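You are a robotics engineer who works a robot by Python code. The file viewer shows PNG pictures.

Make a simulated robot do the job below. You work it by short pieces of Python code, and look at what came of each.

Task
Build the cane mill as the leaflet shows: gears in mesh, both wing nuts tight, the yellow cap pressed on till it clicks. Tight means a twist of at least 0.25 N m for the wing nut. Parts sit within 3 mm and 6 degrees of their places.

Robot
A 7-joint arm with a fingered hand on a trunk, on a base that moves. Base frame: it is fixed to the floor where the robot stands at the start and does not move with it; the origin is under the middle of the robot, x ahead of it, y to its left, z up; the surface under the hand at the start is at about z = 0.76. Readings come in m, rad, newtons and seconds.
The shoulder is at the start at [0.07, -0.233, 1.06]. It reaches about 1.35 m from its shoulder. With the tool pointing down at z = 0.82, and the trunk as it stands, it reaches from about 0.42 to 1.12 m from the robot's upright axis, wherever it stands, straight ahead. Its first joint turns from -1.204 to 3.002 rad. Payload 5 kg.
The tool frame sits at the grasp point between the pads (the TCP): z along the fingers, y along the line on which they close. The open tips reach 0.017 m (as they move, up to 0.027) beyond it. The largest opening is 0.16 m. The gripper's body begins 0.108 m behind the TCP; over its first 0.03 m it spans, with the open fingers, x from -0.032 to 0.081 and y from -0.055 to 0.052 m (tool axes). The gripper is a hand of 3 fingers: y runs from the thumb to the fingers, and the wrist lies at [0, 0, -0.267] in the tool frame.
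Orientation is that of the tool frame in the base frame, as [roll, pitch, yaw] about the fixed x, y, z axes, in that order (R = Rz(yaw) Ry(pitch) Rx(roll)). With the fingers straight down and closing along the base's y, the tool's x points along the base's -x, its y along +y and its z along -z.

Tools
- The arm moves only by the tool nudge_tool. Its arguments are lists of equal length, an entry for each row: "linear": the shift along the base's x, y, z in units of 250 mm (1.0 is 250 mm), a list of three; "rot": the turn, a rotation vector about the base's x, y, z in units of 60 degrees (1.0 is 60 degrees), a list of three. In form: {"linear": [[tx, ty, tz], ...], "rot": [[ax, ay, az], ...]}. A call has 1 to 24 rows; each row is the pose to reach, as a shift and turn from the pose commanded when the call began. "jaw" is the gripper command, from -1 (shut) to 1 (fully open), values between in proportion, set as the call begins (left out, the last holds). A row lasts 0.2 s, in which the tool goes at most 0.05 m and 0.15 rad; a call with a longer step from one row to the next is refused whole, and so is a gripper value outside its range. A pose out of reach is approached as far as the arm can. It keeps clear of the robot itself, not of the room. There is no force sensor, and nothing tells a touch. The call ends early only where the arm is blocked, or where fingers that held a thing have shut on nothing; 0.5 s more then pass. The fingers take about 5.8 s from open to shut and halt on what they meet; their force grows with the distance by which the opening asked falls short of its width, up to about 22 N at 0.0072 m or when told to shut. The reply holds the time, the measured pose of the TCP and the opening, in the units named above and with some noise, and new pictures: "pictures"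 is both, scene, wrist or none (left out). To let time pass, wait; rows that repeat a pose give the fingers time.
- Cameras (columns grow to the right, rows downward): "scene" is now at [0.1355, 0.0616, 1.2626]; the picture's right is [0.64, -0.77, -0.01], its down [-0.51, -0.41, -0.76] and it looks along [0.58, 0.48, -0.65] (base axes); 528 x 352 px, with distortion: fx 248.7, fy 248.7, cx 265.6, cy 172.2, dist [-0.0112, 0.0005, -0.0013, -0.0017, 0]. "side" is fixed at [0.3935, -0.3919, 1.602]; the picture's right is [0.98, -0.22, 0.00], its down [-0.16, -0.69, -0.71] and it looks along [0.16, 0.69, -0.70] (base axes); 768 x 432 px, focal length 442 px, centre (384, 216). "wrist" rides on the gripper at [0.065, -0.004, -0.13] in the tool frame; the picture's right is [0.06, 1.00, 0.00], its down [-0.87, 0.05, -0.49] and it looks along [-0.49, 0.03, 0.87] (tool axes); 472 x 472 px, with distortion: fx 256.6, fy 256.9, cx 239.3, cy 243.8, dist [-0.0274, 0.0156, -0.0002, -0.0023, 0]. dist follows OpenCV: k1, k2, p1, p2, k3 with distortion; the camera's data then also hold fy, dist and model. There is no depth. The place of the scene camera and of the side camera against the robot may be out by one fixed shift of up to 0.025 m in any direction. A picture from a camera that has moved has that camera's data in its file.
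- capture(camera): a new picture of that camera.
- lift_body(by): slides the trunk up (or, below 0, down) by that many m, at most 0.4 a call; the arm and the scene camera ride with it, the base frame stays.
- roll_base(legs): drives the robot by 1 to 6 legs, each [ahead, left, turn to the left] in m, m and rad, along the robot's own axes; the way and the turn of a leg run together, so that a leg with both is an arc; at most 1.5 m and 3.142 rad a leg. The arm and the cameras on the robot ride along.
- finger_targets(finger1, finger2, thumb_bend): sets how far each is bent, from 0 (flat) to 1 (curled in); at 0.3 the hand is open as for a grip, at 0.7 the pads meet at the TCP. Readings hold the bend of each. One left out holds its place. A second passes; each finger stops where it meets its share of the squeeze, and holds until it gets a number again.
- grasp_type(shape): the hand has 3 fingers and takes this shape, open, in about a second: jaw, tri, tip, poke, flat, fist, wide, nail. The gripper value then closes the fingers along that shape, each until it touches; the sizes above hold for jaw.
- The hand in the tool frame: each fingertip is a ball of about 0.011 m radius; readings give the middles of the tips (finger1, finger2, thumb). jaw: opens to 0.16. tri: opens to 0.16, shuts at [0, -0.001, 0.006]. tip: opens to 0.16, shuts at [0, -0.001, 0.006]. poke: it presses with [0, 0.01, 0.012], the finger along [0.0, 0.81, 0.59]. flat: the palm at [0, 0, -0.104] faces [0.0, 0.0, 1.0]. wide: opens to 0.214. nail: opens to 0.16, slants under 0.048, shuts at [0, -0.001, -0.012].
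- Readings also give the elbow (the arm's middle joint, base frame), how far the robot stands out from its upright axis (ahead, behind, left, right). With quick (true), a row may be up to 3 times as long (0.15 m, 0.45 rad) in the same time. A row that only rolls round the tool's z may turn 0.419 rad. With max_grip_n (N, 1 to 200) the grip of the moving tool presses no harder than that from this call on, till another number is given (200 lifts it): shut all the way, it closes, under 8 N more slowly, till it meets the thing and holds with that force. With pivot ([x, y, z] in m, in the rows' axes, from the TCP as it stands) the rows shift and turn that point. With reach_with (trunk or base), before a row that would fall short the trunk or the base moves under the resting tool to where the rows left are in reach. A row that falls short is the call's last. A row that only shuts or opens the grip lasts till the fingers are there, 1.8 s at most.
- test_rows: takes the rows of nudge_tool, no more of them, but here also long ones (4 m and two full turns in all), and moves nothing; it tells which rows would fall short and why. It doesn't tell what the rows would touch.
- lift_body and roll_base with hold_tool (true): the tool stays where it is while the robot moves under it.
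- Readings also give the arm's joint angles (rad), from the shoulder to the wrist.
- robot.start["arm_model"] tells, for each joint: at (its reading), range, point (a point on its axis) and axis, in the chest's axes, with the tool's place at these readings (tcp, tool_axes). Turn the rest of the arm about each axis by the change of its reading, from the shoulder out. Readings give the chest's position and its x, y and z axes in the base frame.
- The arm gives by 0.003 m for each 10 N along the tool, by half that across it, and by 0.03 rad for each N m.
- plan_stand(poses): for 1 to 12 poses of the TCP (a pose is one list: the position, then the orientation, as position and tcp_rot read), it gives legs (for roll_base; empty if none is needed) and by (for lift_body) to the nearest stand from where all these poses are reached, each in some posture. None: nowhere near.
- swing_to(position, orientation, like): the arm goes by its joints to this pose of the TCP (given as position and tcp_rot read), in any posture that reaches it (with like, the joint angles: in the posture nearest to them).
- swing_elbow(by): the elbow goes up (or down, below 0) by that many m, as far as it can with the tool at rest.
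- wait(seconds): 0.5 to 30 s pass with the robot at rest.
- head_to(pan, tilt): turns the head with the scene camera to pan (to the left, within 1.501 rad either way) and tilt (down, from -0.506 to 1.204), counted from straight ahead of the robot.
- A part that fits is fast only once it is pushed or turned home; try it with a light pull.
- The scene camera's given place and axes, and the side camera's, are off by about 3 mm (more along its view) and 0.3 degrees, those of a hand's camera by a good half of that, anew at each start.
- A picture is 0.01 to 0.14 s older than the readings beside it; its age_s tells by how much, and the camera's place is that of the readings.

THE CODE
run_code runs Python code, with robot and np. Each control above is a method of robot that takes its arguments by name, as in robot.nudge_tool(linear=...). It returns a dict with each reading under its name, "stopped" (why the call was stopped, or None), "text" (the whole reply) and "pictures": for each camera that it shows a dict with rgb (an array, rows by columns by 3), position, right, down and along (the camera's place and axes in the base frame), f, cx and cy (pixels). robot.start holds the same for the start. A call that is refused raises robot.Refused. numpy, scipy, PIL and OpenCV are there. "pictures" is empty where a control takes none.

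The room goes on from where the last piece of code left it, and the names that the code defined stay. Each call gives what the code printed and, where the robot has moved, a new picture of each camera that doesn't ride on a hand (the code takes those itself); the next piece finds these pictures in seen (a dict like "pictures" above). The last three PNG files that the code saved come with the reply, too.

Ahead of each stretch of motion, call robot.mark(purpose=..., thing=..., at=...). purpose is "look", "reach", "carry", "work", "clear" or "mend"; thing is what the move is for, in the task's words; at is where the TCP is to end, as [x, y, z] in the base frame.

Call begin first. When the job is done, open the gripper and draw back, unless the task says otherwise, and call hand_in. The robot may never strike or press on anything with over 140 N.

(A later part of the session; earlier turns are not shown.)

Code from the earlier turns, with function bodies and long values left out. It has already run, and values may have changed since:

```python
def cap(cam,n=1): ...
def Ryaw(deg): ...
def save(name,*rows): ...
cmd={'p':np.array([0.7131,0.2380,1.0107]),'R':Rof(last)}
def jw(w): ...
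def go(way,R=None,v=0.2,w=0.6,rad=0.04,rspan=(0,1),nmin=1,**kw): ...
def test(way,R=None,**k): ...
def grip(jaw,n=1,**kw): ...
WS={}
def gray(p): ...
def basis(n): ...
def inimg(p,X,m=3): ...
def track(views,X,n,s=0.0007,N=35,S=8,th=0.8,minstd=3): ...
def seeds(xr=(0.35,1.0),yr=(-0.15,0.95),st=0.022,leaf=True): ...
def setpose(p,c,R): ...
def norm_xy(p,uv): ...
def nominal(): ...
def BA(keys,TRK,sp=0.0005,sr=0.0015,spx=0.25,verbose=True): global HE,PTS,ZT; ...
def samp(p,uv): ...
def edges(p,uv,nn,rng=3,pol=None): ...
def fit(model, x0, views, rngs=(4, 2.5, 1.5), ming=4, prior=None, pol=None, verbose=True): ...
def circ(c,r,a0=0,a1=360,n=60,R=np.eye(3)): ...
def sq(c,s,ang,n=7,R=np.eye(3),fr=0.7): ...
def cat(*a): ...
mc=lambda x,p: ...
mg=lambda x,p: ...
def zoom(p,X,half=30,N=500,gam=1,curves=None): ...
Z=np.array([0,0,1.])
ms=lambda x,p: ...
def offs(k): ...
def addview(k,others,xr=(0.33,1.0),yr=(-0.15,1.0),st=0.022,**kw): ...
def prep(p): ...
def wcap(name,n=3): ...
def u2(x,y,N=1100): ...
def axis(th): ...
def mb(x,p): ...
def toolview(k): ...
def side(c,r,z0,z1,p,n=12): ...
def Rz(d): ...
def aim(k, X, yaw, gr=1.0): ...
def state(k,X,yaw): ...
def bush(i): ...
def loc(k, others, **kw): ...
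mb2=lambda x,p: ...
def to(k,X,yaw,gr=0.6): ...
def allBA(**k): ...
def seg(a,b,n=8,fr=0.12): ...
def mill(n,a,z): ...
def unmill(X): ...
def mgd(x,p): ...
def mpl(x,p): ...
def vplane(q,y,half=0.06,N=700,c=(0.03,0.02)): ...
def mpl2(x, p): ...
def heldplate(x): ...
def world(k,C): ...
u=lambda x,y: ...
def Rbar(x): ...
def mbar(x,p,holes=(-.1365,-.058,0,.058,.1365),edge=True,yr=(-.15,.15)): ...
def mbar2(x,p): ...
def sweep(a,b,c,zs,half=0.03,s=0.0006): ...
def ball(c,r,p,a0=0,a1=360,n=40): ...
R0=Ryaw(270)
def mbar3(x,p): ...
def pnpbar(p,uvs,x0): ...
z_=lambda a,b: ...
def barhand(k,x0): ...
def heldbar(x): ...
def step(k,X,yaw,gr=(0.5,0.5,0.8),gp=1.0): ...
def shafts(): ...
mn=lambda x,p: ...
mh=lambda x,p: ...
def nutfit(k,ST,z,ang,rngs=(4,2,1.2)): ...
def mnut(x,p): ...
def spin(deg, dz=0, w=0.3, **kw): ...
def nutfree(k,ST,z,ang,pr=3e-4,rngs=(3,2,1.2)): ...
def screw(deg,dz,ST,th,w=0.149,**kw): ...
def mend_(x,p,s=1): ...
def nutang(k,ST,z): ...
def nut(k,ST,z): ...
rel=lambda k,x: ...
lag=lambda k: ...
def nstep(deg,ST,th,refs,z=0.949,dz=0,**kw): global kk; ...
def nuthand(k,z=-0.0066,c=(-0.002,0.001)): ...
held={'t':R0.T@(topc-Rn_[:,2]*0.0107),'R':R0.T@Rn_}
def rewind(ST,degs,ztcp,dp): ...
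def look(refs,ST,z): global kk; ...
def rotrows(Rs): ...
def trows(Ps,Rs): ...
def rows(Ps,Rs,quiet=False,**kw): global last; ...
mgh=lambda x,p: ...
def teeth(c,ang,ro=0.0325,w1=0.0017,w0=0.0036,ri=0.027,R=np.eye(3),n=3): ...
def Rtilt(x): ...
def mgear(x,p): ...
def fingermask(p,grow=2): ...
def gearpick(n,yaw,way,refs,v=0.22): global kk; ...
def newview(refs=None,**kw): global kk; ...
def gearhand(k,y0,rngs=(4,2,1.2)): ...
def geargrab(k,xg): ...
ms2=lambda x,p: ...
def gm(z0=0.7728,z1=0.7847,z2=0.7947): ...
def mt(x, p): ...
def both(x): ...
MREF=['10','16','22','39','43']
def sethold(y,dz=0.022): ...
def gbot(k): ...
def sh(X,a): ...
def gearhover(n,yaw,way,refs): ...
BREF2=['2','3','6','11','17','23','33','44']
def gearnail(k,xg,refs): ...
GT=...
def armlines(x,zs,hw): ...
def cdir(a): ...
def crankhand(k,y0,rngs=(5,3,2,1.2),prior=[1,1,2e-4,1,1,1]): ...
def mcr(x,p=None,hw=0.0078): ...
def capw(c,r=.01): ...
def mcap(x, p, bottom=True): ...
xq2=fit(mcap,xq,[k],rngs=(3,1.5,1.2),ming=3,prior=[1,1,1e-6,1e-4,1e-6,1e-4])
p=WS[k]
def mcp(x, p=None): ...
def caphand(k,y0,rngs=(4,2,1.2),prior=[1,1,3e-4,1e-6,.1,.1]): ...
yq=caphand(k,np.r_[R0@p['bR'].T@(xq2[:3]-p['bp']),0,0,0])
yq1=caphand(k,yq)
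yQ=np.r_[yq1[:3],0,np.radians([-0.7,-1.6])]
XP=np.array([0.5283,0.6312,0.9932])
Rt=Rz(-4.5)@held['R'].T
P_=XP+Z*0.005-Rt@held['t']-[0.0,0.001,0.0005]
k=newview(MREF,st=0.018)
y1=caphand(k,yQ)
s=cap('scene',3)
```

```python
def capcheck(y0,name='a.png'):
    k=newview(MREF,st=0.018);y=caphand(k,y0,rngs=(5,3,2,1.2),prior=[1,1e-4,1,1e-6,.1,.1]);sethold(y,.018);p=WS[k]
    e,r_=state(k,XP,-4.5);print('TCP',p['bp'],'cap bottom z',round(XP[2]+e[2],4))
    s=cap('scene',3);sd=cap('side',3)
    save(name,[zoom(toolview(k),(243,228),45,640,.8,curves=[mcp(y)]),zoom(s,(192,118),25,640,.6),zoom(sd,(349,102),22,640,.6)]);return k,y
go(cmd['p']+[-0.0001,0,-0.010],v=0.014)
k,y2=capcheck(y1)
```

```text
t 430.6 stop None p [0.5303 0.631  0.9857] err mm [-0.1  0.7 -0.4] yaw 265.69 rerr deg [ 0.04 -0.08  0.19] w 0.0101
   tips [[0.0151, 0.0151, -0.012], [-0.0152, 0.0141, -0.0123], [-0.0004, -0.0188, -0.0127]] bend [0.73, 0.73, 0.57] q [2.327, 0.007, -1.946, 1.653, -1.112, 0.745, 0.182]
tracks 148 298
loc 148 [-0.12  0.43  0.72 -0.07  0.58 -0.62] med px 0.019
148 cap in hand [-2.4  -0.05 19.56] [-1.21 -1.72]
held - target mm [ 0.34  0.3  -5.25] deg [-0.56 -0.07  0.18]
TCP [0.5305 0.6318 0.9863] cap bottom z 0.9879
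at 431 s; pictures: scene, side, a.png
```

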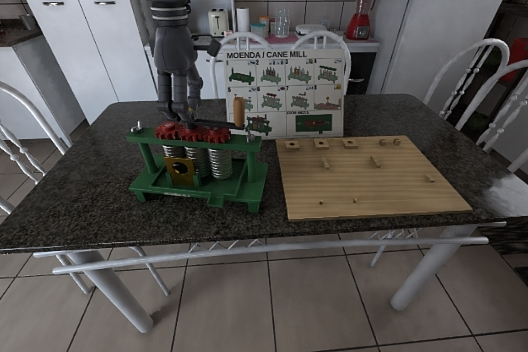

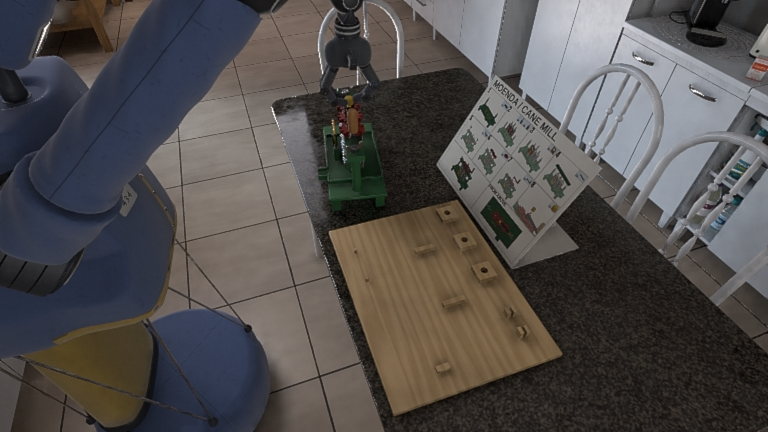

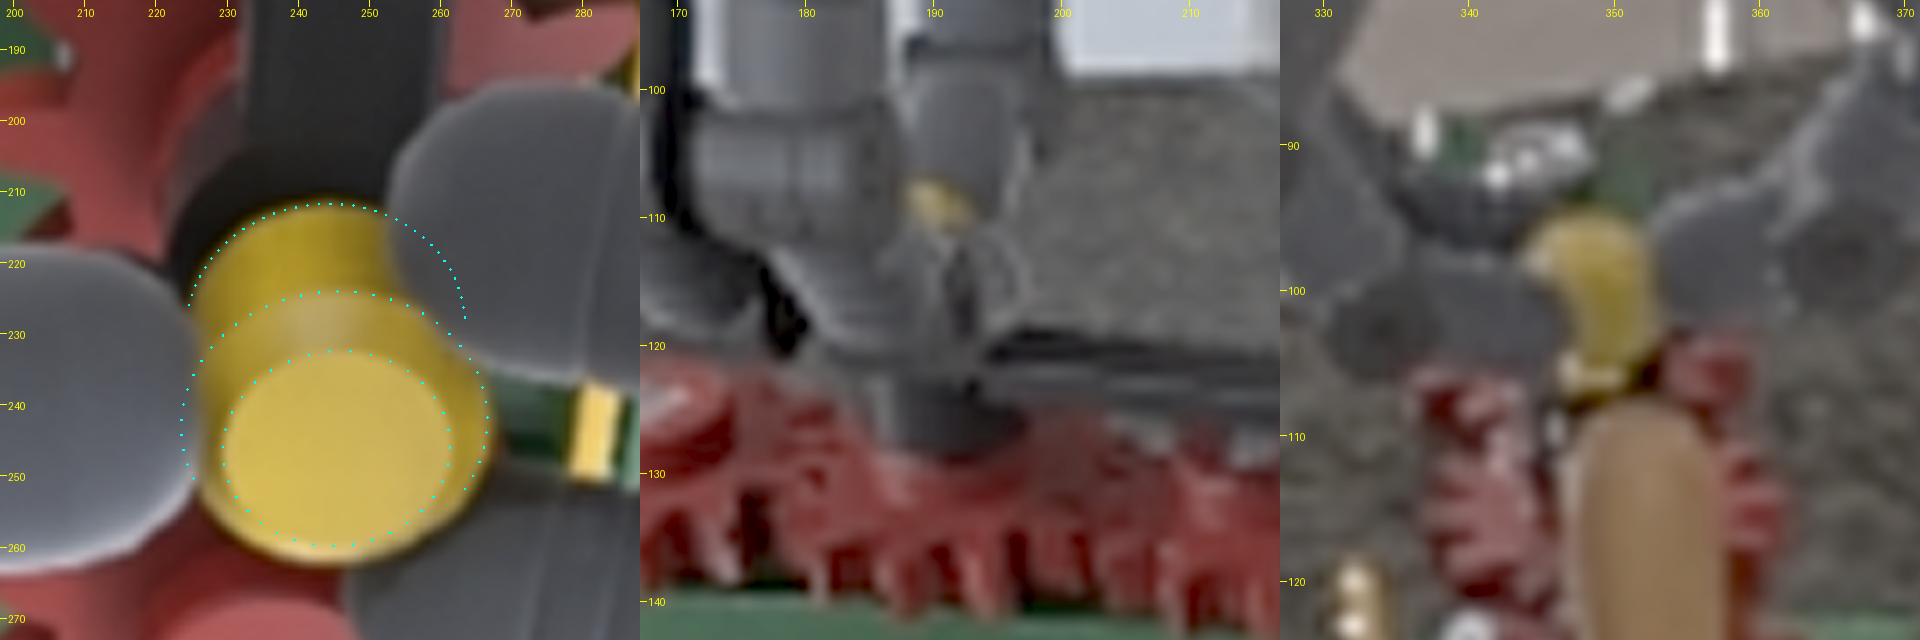

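```python
robot.mark(purpose='work',thing='yellow cap',at=[0.5305,0.6315,0.982])
go(cmd['p']-Z*0.0065,v=0.007,jaw=-1,max_grip_n=18)
k,y3=capcheck(y2);print(cmd['p'])
```

```text
t 431.9 stop None p [0.5304 0.6317 0.9818] err mm [-0.   1.4  2.2] yaw 265.69 rerr deg [ 0.04 -0.08  0.19] w 0.0095
   tips [[0.0151, 0.0151, -0.012], [-0.0152, 0.0141, -0.0123], [-0.0002, -0.0168, -0.014]] bend [0.73, 0.73, 0.58] q [2.32, 0.009, -1.946, 1.658, -1.11, 0.737, 0.185]
tracks 149 294
loc 149 [-0.21  0.24 -0.36 -0.16  0.45 -0.45] med px 0.017
149 cap in hand [-3.35 -0.05 20.55] [-2.39 -4.84]
held - target mm [ 0.13 -0.55 -8.87] deg [-1.94 -3.08  0.07]
TCP [0.5302 0.6313 0.9817] cap bottom z 0.9843
[0.5304 0.6303 0.9796]
at 432 s; pictures: scene, side, a.png
```

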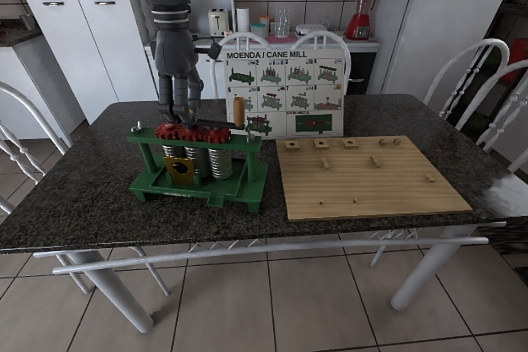

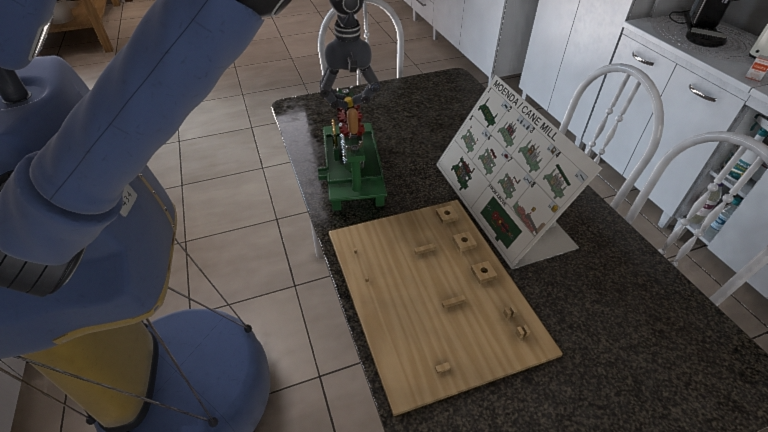

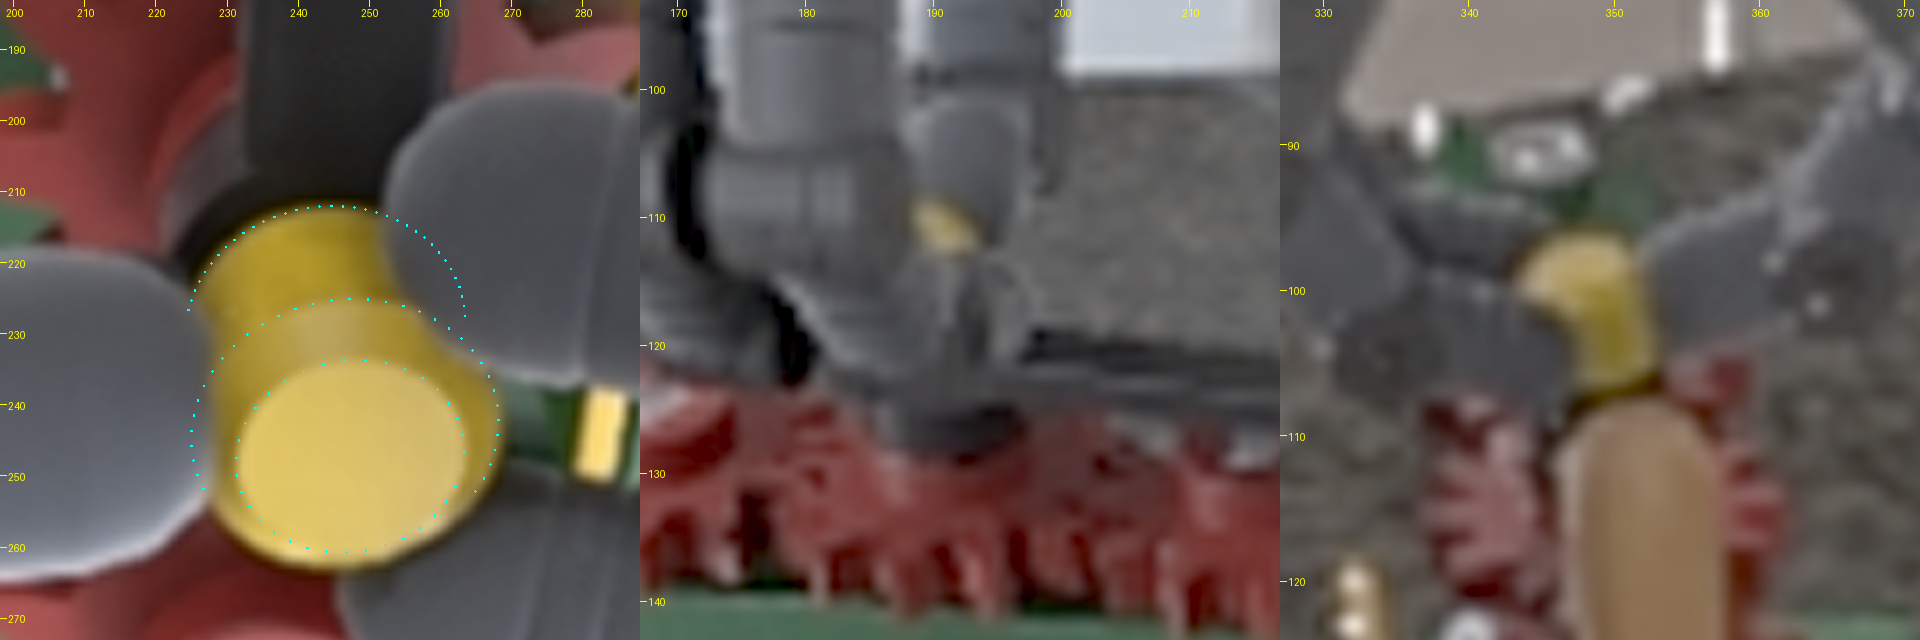

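```python
go(cmd['p']+[0.0006,-0.0002,-0.005],v=0.007)
k,y4=capcheck(y3);print(cmd['p'])
```

```text
t 433.2 stop None p [0.5303 0.6317 0.9789] err mm [-0.7  1.6  4.3] yaw 265.69 rerr deg [0.17 0.14 0.19] w 0.0103
   tips [[0.0151, 0.0151, -0.012], [-0.0152, 0.0141, -0.0123], [-0.0001, -0.0174, -0.0135]] bend [0.73, 0.73, 0.58] q [2.314, 0.009, -1.948, 1.656, -1.11, 0.735, 0.185]
tracks 150 288
loc 150 [ 0.35  0.17  0.25 -0.8   0.1  -0.47] med px 0.021
150 cap in hand [-3.15 -0.05 21.11] [-2.25 -4.74]
held - target mm [  0.51  -0.38 -10.12] deg [-1.7  -2.9   0.09]
TCP [0.5304 0.6315 0.9799] cap bottom z 0.9831
[0.531  0.6301 0.9746]
at 433 s; pictures: scene, side, a.png
```

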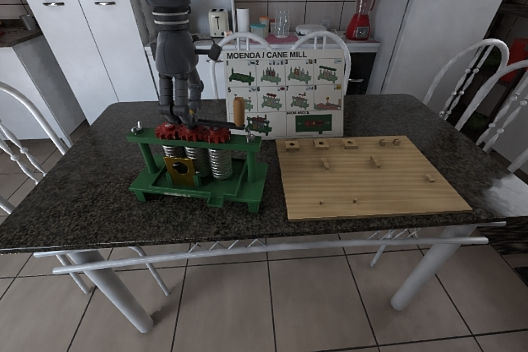

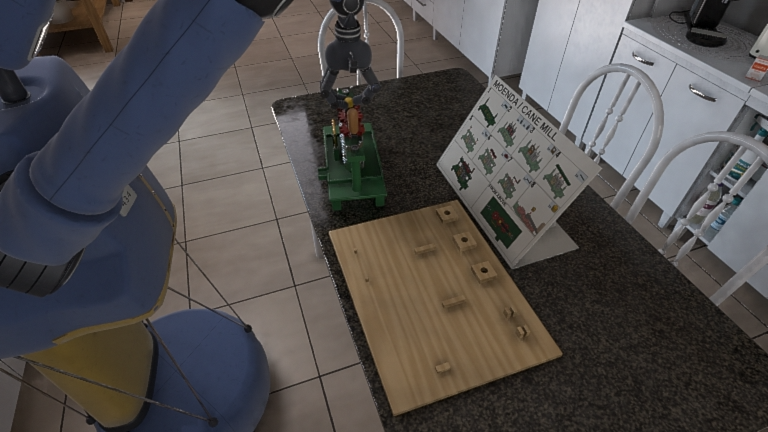

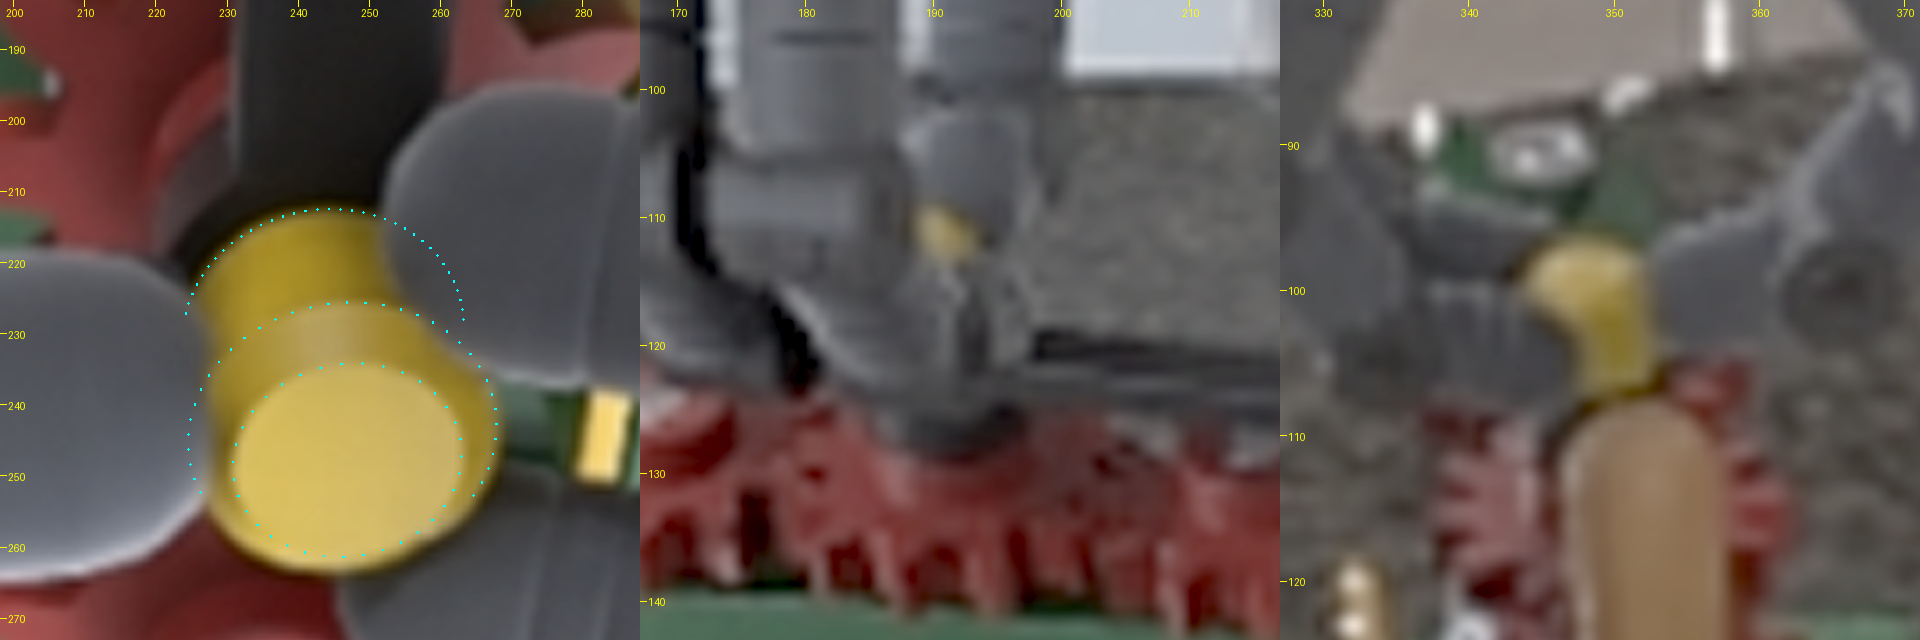

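```python
go(cmd['p']+[0,0,-0.004],v=0.007)
k,y5=capcheck(y4);print(cmd['p'])
```

```text
t 434.2 stop None p [0.5308 0.631  0.9796] err mm [-0.2  0.9  9. ] yaw 265.69 rerr deg [0.28 0.13 0.19] w 0.0118
   tips [[0.0149, 0.0151, -0.0125], [-0.0149, 0.0137, -0.0132], [-0.0005, -0.0169, -0.0151]] bend [0.73, 0.73, 0.58] q [2.313, 0.009, -1.948, 1.655, -1.108, 0.733, 0.183]
tracks 151 287
loc 151 [ 0.05  0.27  0.18 -1.62 -0.27 -0.29] med px 0.02
151 cap in hand [-3.21 -0.05 22.07] [-2.17 -4.87]
held - target mm [  0.88  -0.31 -10.16] deg [-1.56 -3.02  0.08]
TCP [0.5308 0.6316 0.9789] cap bottom z 0.983
[0.531  0.6301 0.9706]
at 434 s; pictures: scene, side, a.png
```

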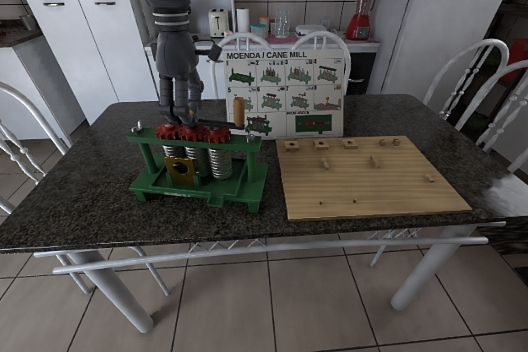

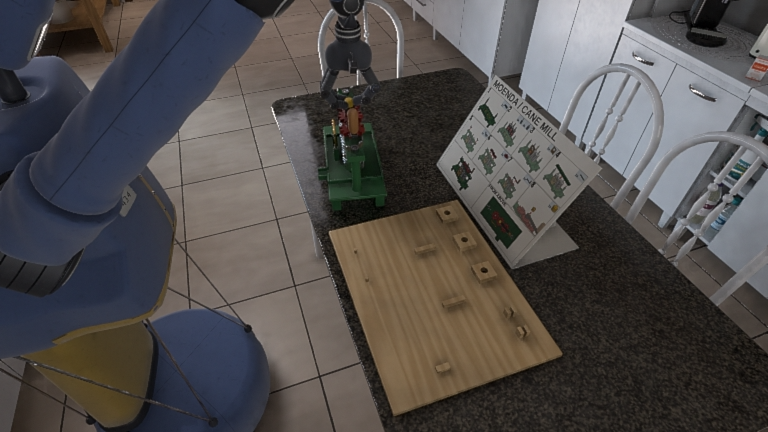

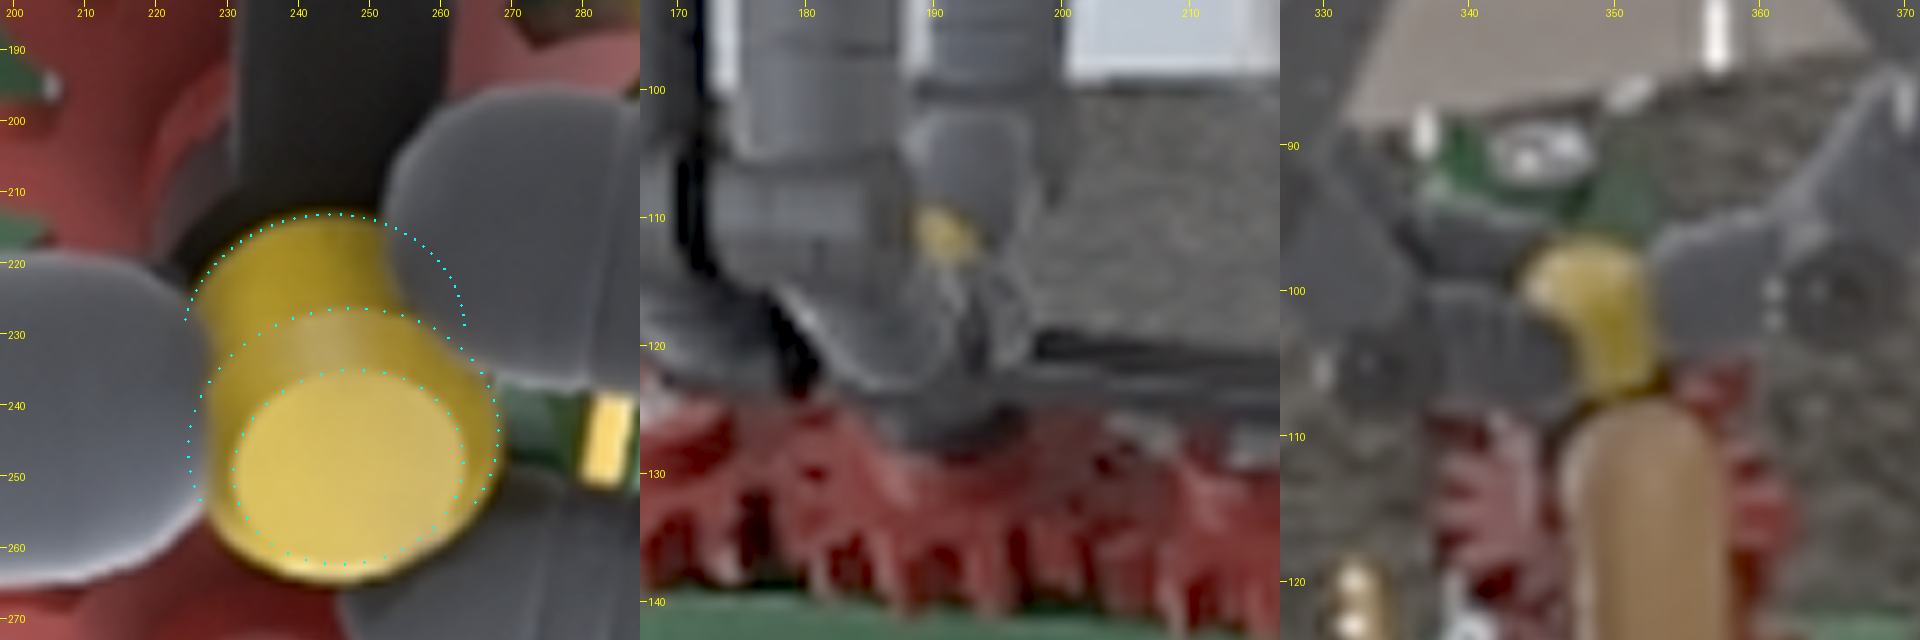

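```python
go(np.r_[cmd['p'][:2],0.9795],v=0.02,quiet=True)
go(np.r_[cmd['p'][:2],0.9840],v=0.007,jaw=-1,max_grip_n=4)
k,y6=capcheck(y4);print(cmd['p'])
```

```text
t 436.5 stop None p [0.531  0.6315 0.9819] err mm [-0.   1.4 -2.1] yaw 265.69 rerr deg [-0.13 -0.01  0.19] w 0.0093
   tips [[0.0154, 0.0146, -0.011], [-0.0152, 0.0137, -0.0112], [0.0001, -0.0177, -0.0134]] bend [0.73, 0.73, 0.57] q [2.32, 0.01, -1.943, 1.658, -1.115, 0.737, 0.183]
tracks 152 296
loc 152 [-0.53  0.04  0.59  0.92  0.81 -0.45] med px 0.018
152 cap in hand [-2.42 -0.05 18.23] [-1.28 -2.11]
held - target mm [  0.77  -0.82 -10.52] deg [-0.65 -0.44  0.16]
TCP [0.5309 0.6307 0.9824] cap bottom z 0.9827
[0.531  0.6301 0.984 ]
at 436 s; pictures: scene, side, a.png
```

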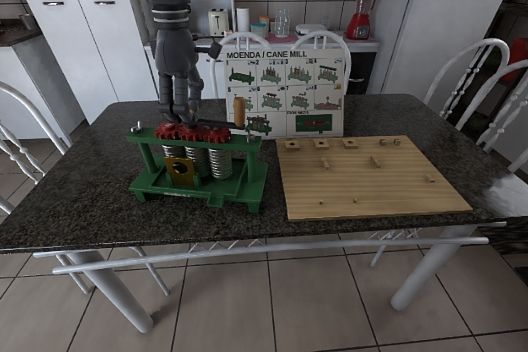

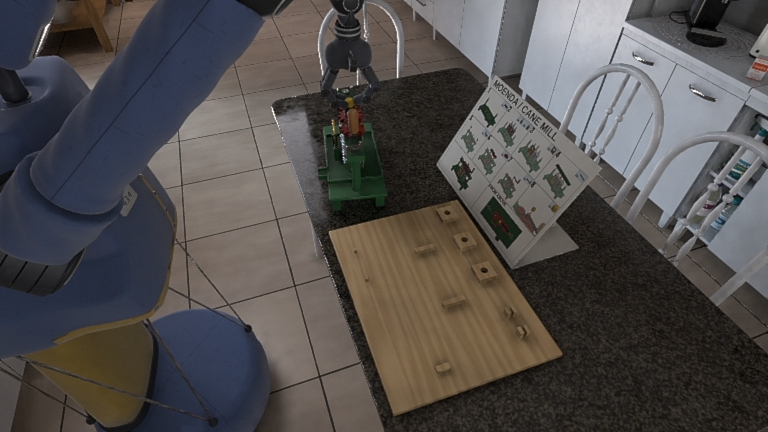

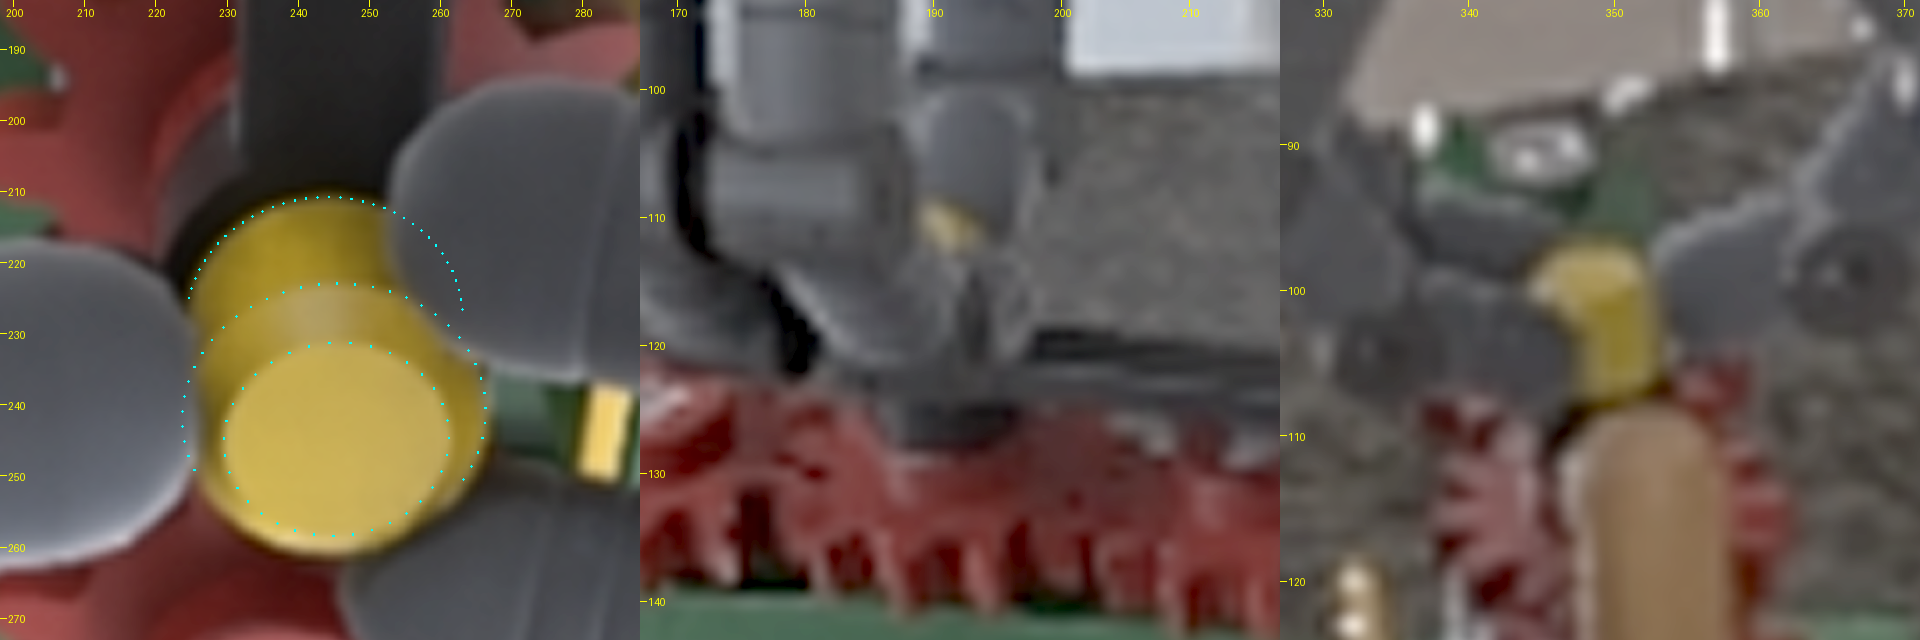

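```python
robot.mark(purpose='clear',thing='yellow cap',at=[0.531,0.630,1.09])
grip(jw(0.040),n=1,max_grip_n=200,quiet=True)
go([0.531,0.630,1.09],Ryaw(265.5),v=0.12,rspan=(.3,1))
k=newview(MREF,st=0.018);p=WS[k]
yf=fit(mcp,np.r_[XP[:2],1.001,0,0,0],[k],rngs=(3,2,1.2),ming=3,prior=[1,1e-4,1,1e-6,.1,.1]);print('cap top',yf[:3],np.degrees(yf[4:]))
GT=[fit(mt,x,[k],rngs=(2,1.2),prior=[1,1e-5,1,1,1e-4,1e-4]) for x in GT];print([np.degrees(x[3]) for x in GT])
s=cap('scene',6);sd=cap('side',6)
save('a.png',[zoom(p,(243,170),150,900,.7,curves=[mcp(yf)]),zoom(s,(195,150),75,900,.7)])
save('b.png',[zoom(s,(192,120),22,700,.6),zoom(sd,(350,140),70,700,.6)])
```

```text
t 439.6 stop None p [0.5303 0.6305 1.0908] err mm [-0.7  0.5  0.8] yaw 265.63 rerr deg [0.2  0.31 0.13] w 0.039
   tips [[0.0159, 0.0302, -0.0119], [-0.0154, 0.0298, -0.0122], [-0.0008, -0.0317, -0.0127]] bend [0.65, 0.65, 0.5] q [2.454, -0.016, -1.95, 1.55, -1.199, 0.894, 0.068]
tracks 153 374
loc 153 [ 0.39  0.15  0.53 -1.11  0.14 -1.07] med px 0.018
fit [0.52876, 0.6312, 1.00037, 0.0, -0.0214, -0.00971] n [99] med 0.09
cap top [0.5288 0.6312 1.0004] [-1.2263 -0.5562]
fit [0.53351, 0.68885, 0.95327, -0.32371, 0.00363, 0.00214] n [93] med 0.16
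fit [0.52904, 0.63132, 0.95335, -0.0904, 0.00361, 0.00212] n [78] med 0.17
fit [0.52438, 0.57381, 0.95511, 0.18518, 0.00362, 0.00213] n [82] med 0.15
[np.float64(-18.547438845456487), np.float64(-5.179616855195839), np.float64(10.609805067057946)]
at 440 s; pictures: scene, side, a.png, b.png
```

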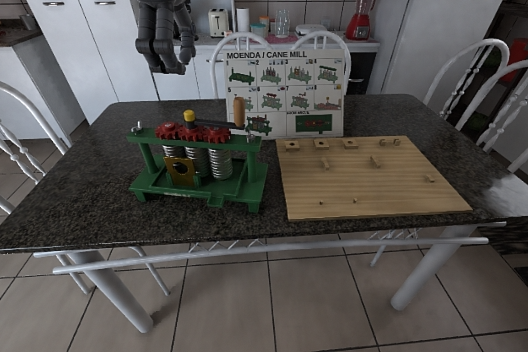

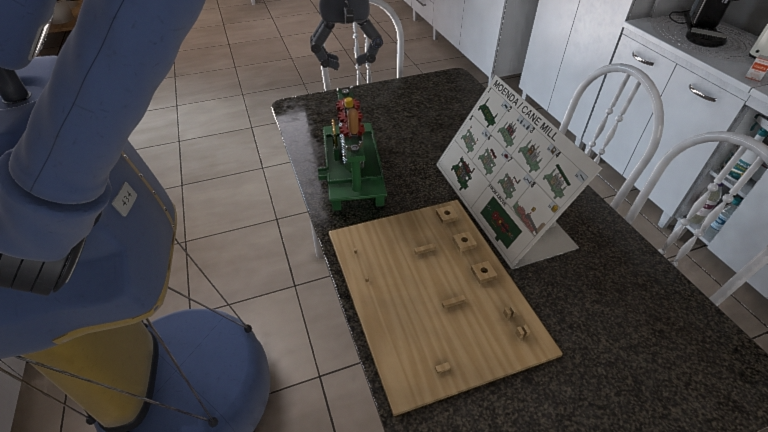

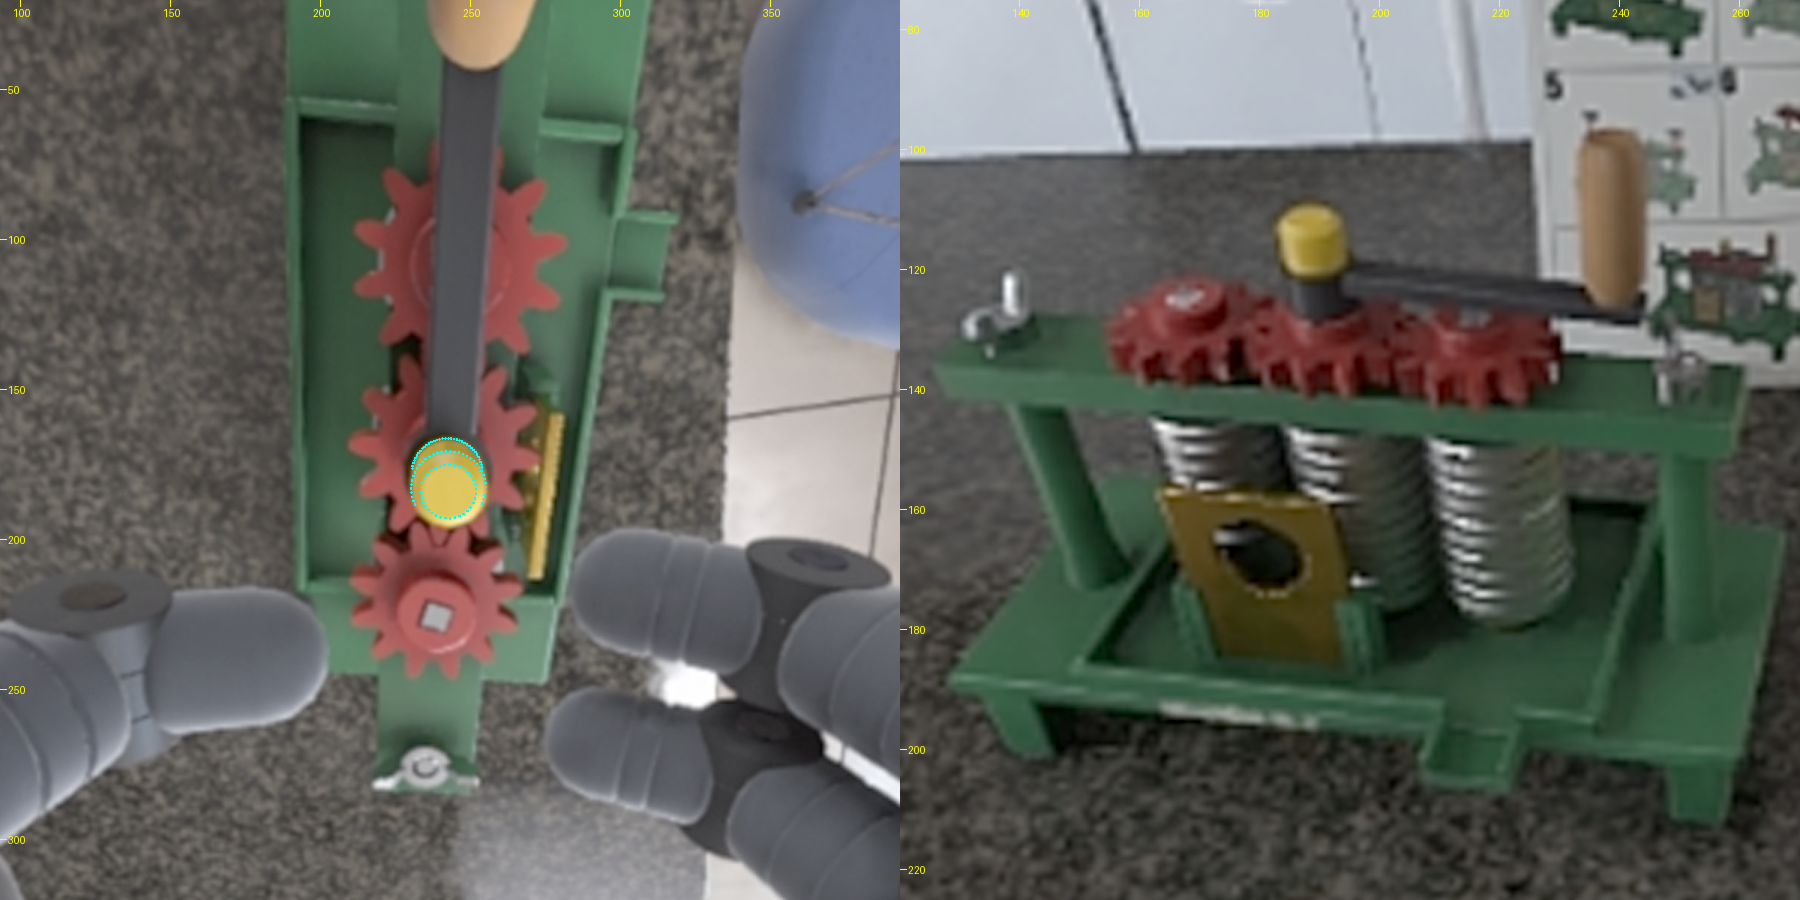

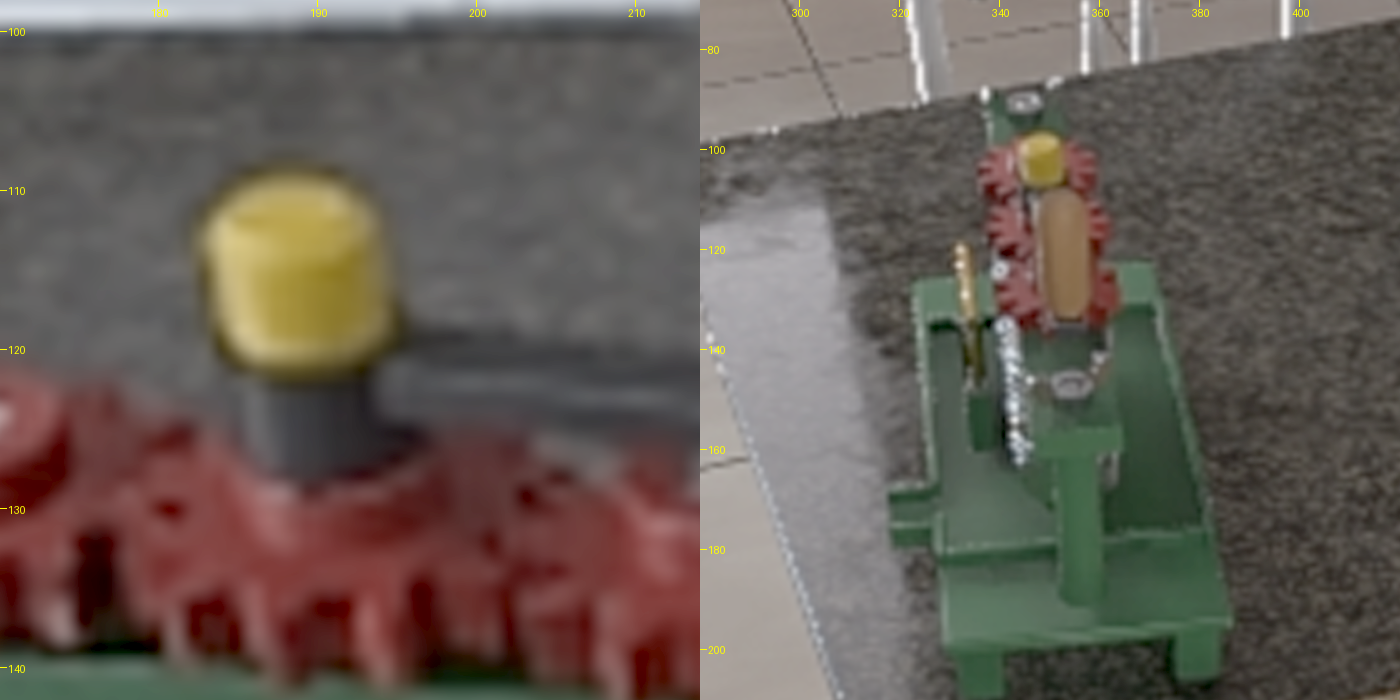

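```python
for x in GT:
    x_=fit(mt,np.r_[x[:2],.9535,x[3:]],['133','143','153'],rngs=(1.5,1.2),prior=[1,1,1,1,1e-4,1e-4],verbose=False);print(np.round(x_[:3],4),round(np.degrees(x_[3]),1))
robot.mark(purpose='clear',thing='cane mill',at=[0.48,0.60,1.15])
print(test([0.48,0.60,1.15])[:300])
go([0.48,0.60,1.15],v=0.04,jaw=1)
s=cap('scene',4);save('a.png',[zoom(s,(195,150),80,800,.7)])
```

```text
[0.5336 0.6882 0.9542] -18.6
[0.5287 0.6305 0.9549] -5.8
[0.5242 0.5735 0.9547] 10.8
every row is in reach
fingertips at the last pose, as now bent (base frame): [[0.449, 0.588, 1.162], [0.451, 0.618, 1.162], [0.512, 0.599, 1.163]]
t 442.8 stop None p [0.4795 0.6009 1.1512] err mm [-0.5  0.9  1.2] yaw 265.58 rerr deg [ 0.16 -0.1   0.08] w 0.1588
   tips [[0.0145, 0.09, 0.0049], [-0.015, 0.0917, 0.0056], [0.0004, -0.0916, 0.0052]] bend [0.3, 0.3, 0.31] q [2.55, 0.054, -1.897, 1.63, -1.239, 0.955, 0.082]
at 443 s; pictures: scene, side, a.png
```

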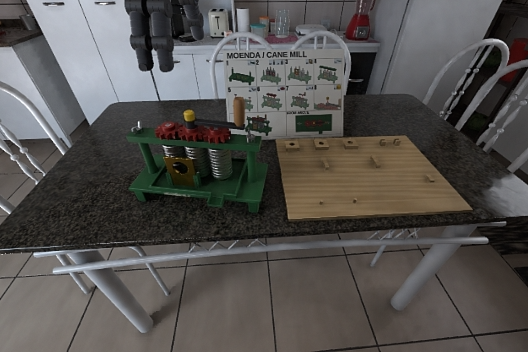

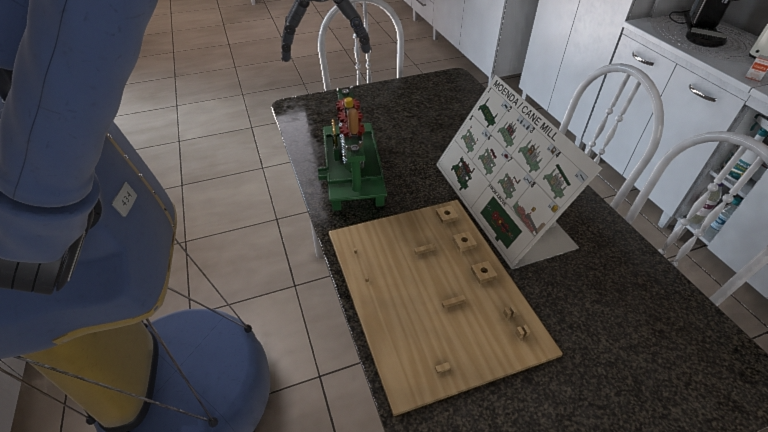

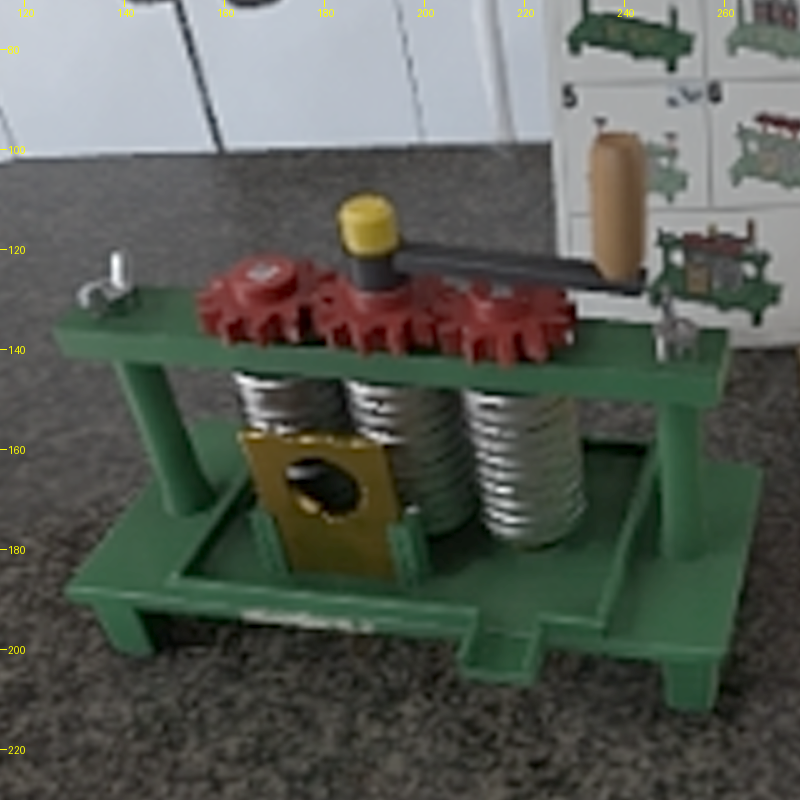

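Request:
hand_in()

```text
Handed in.
```

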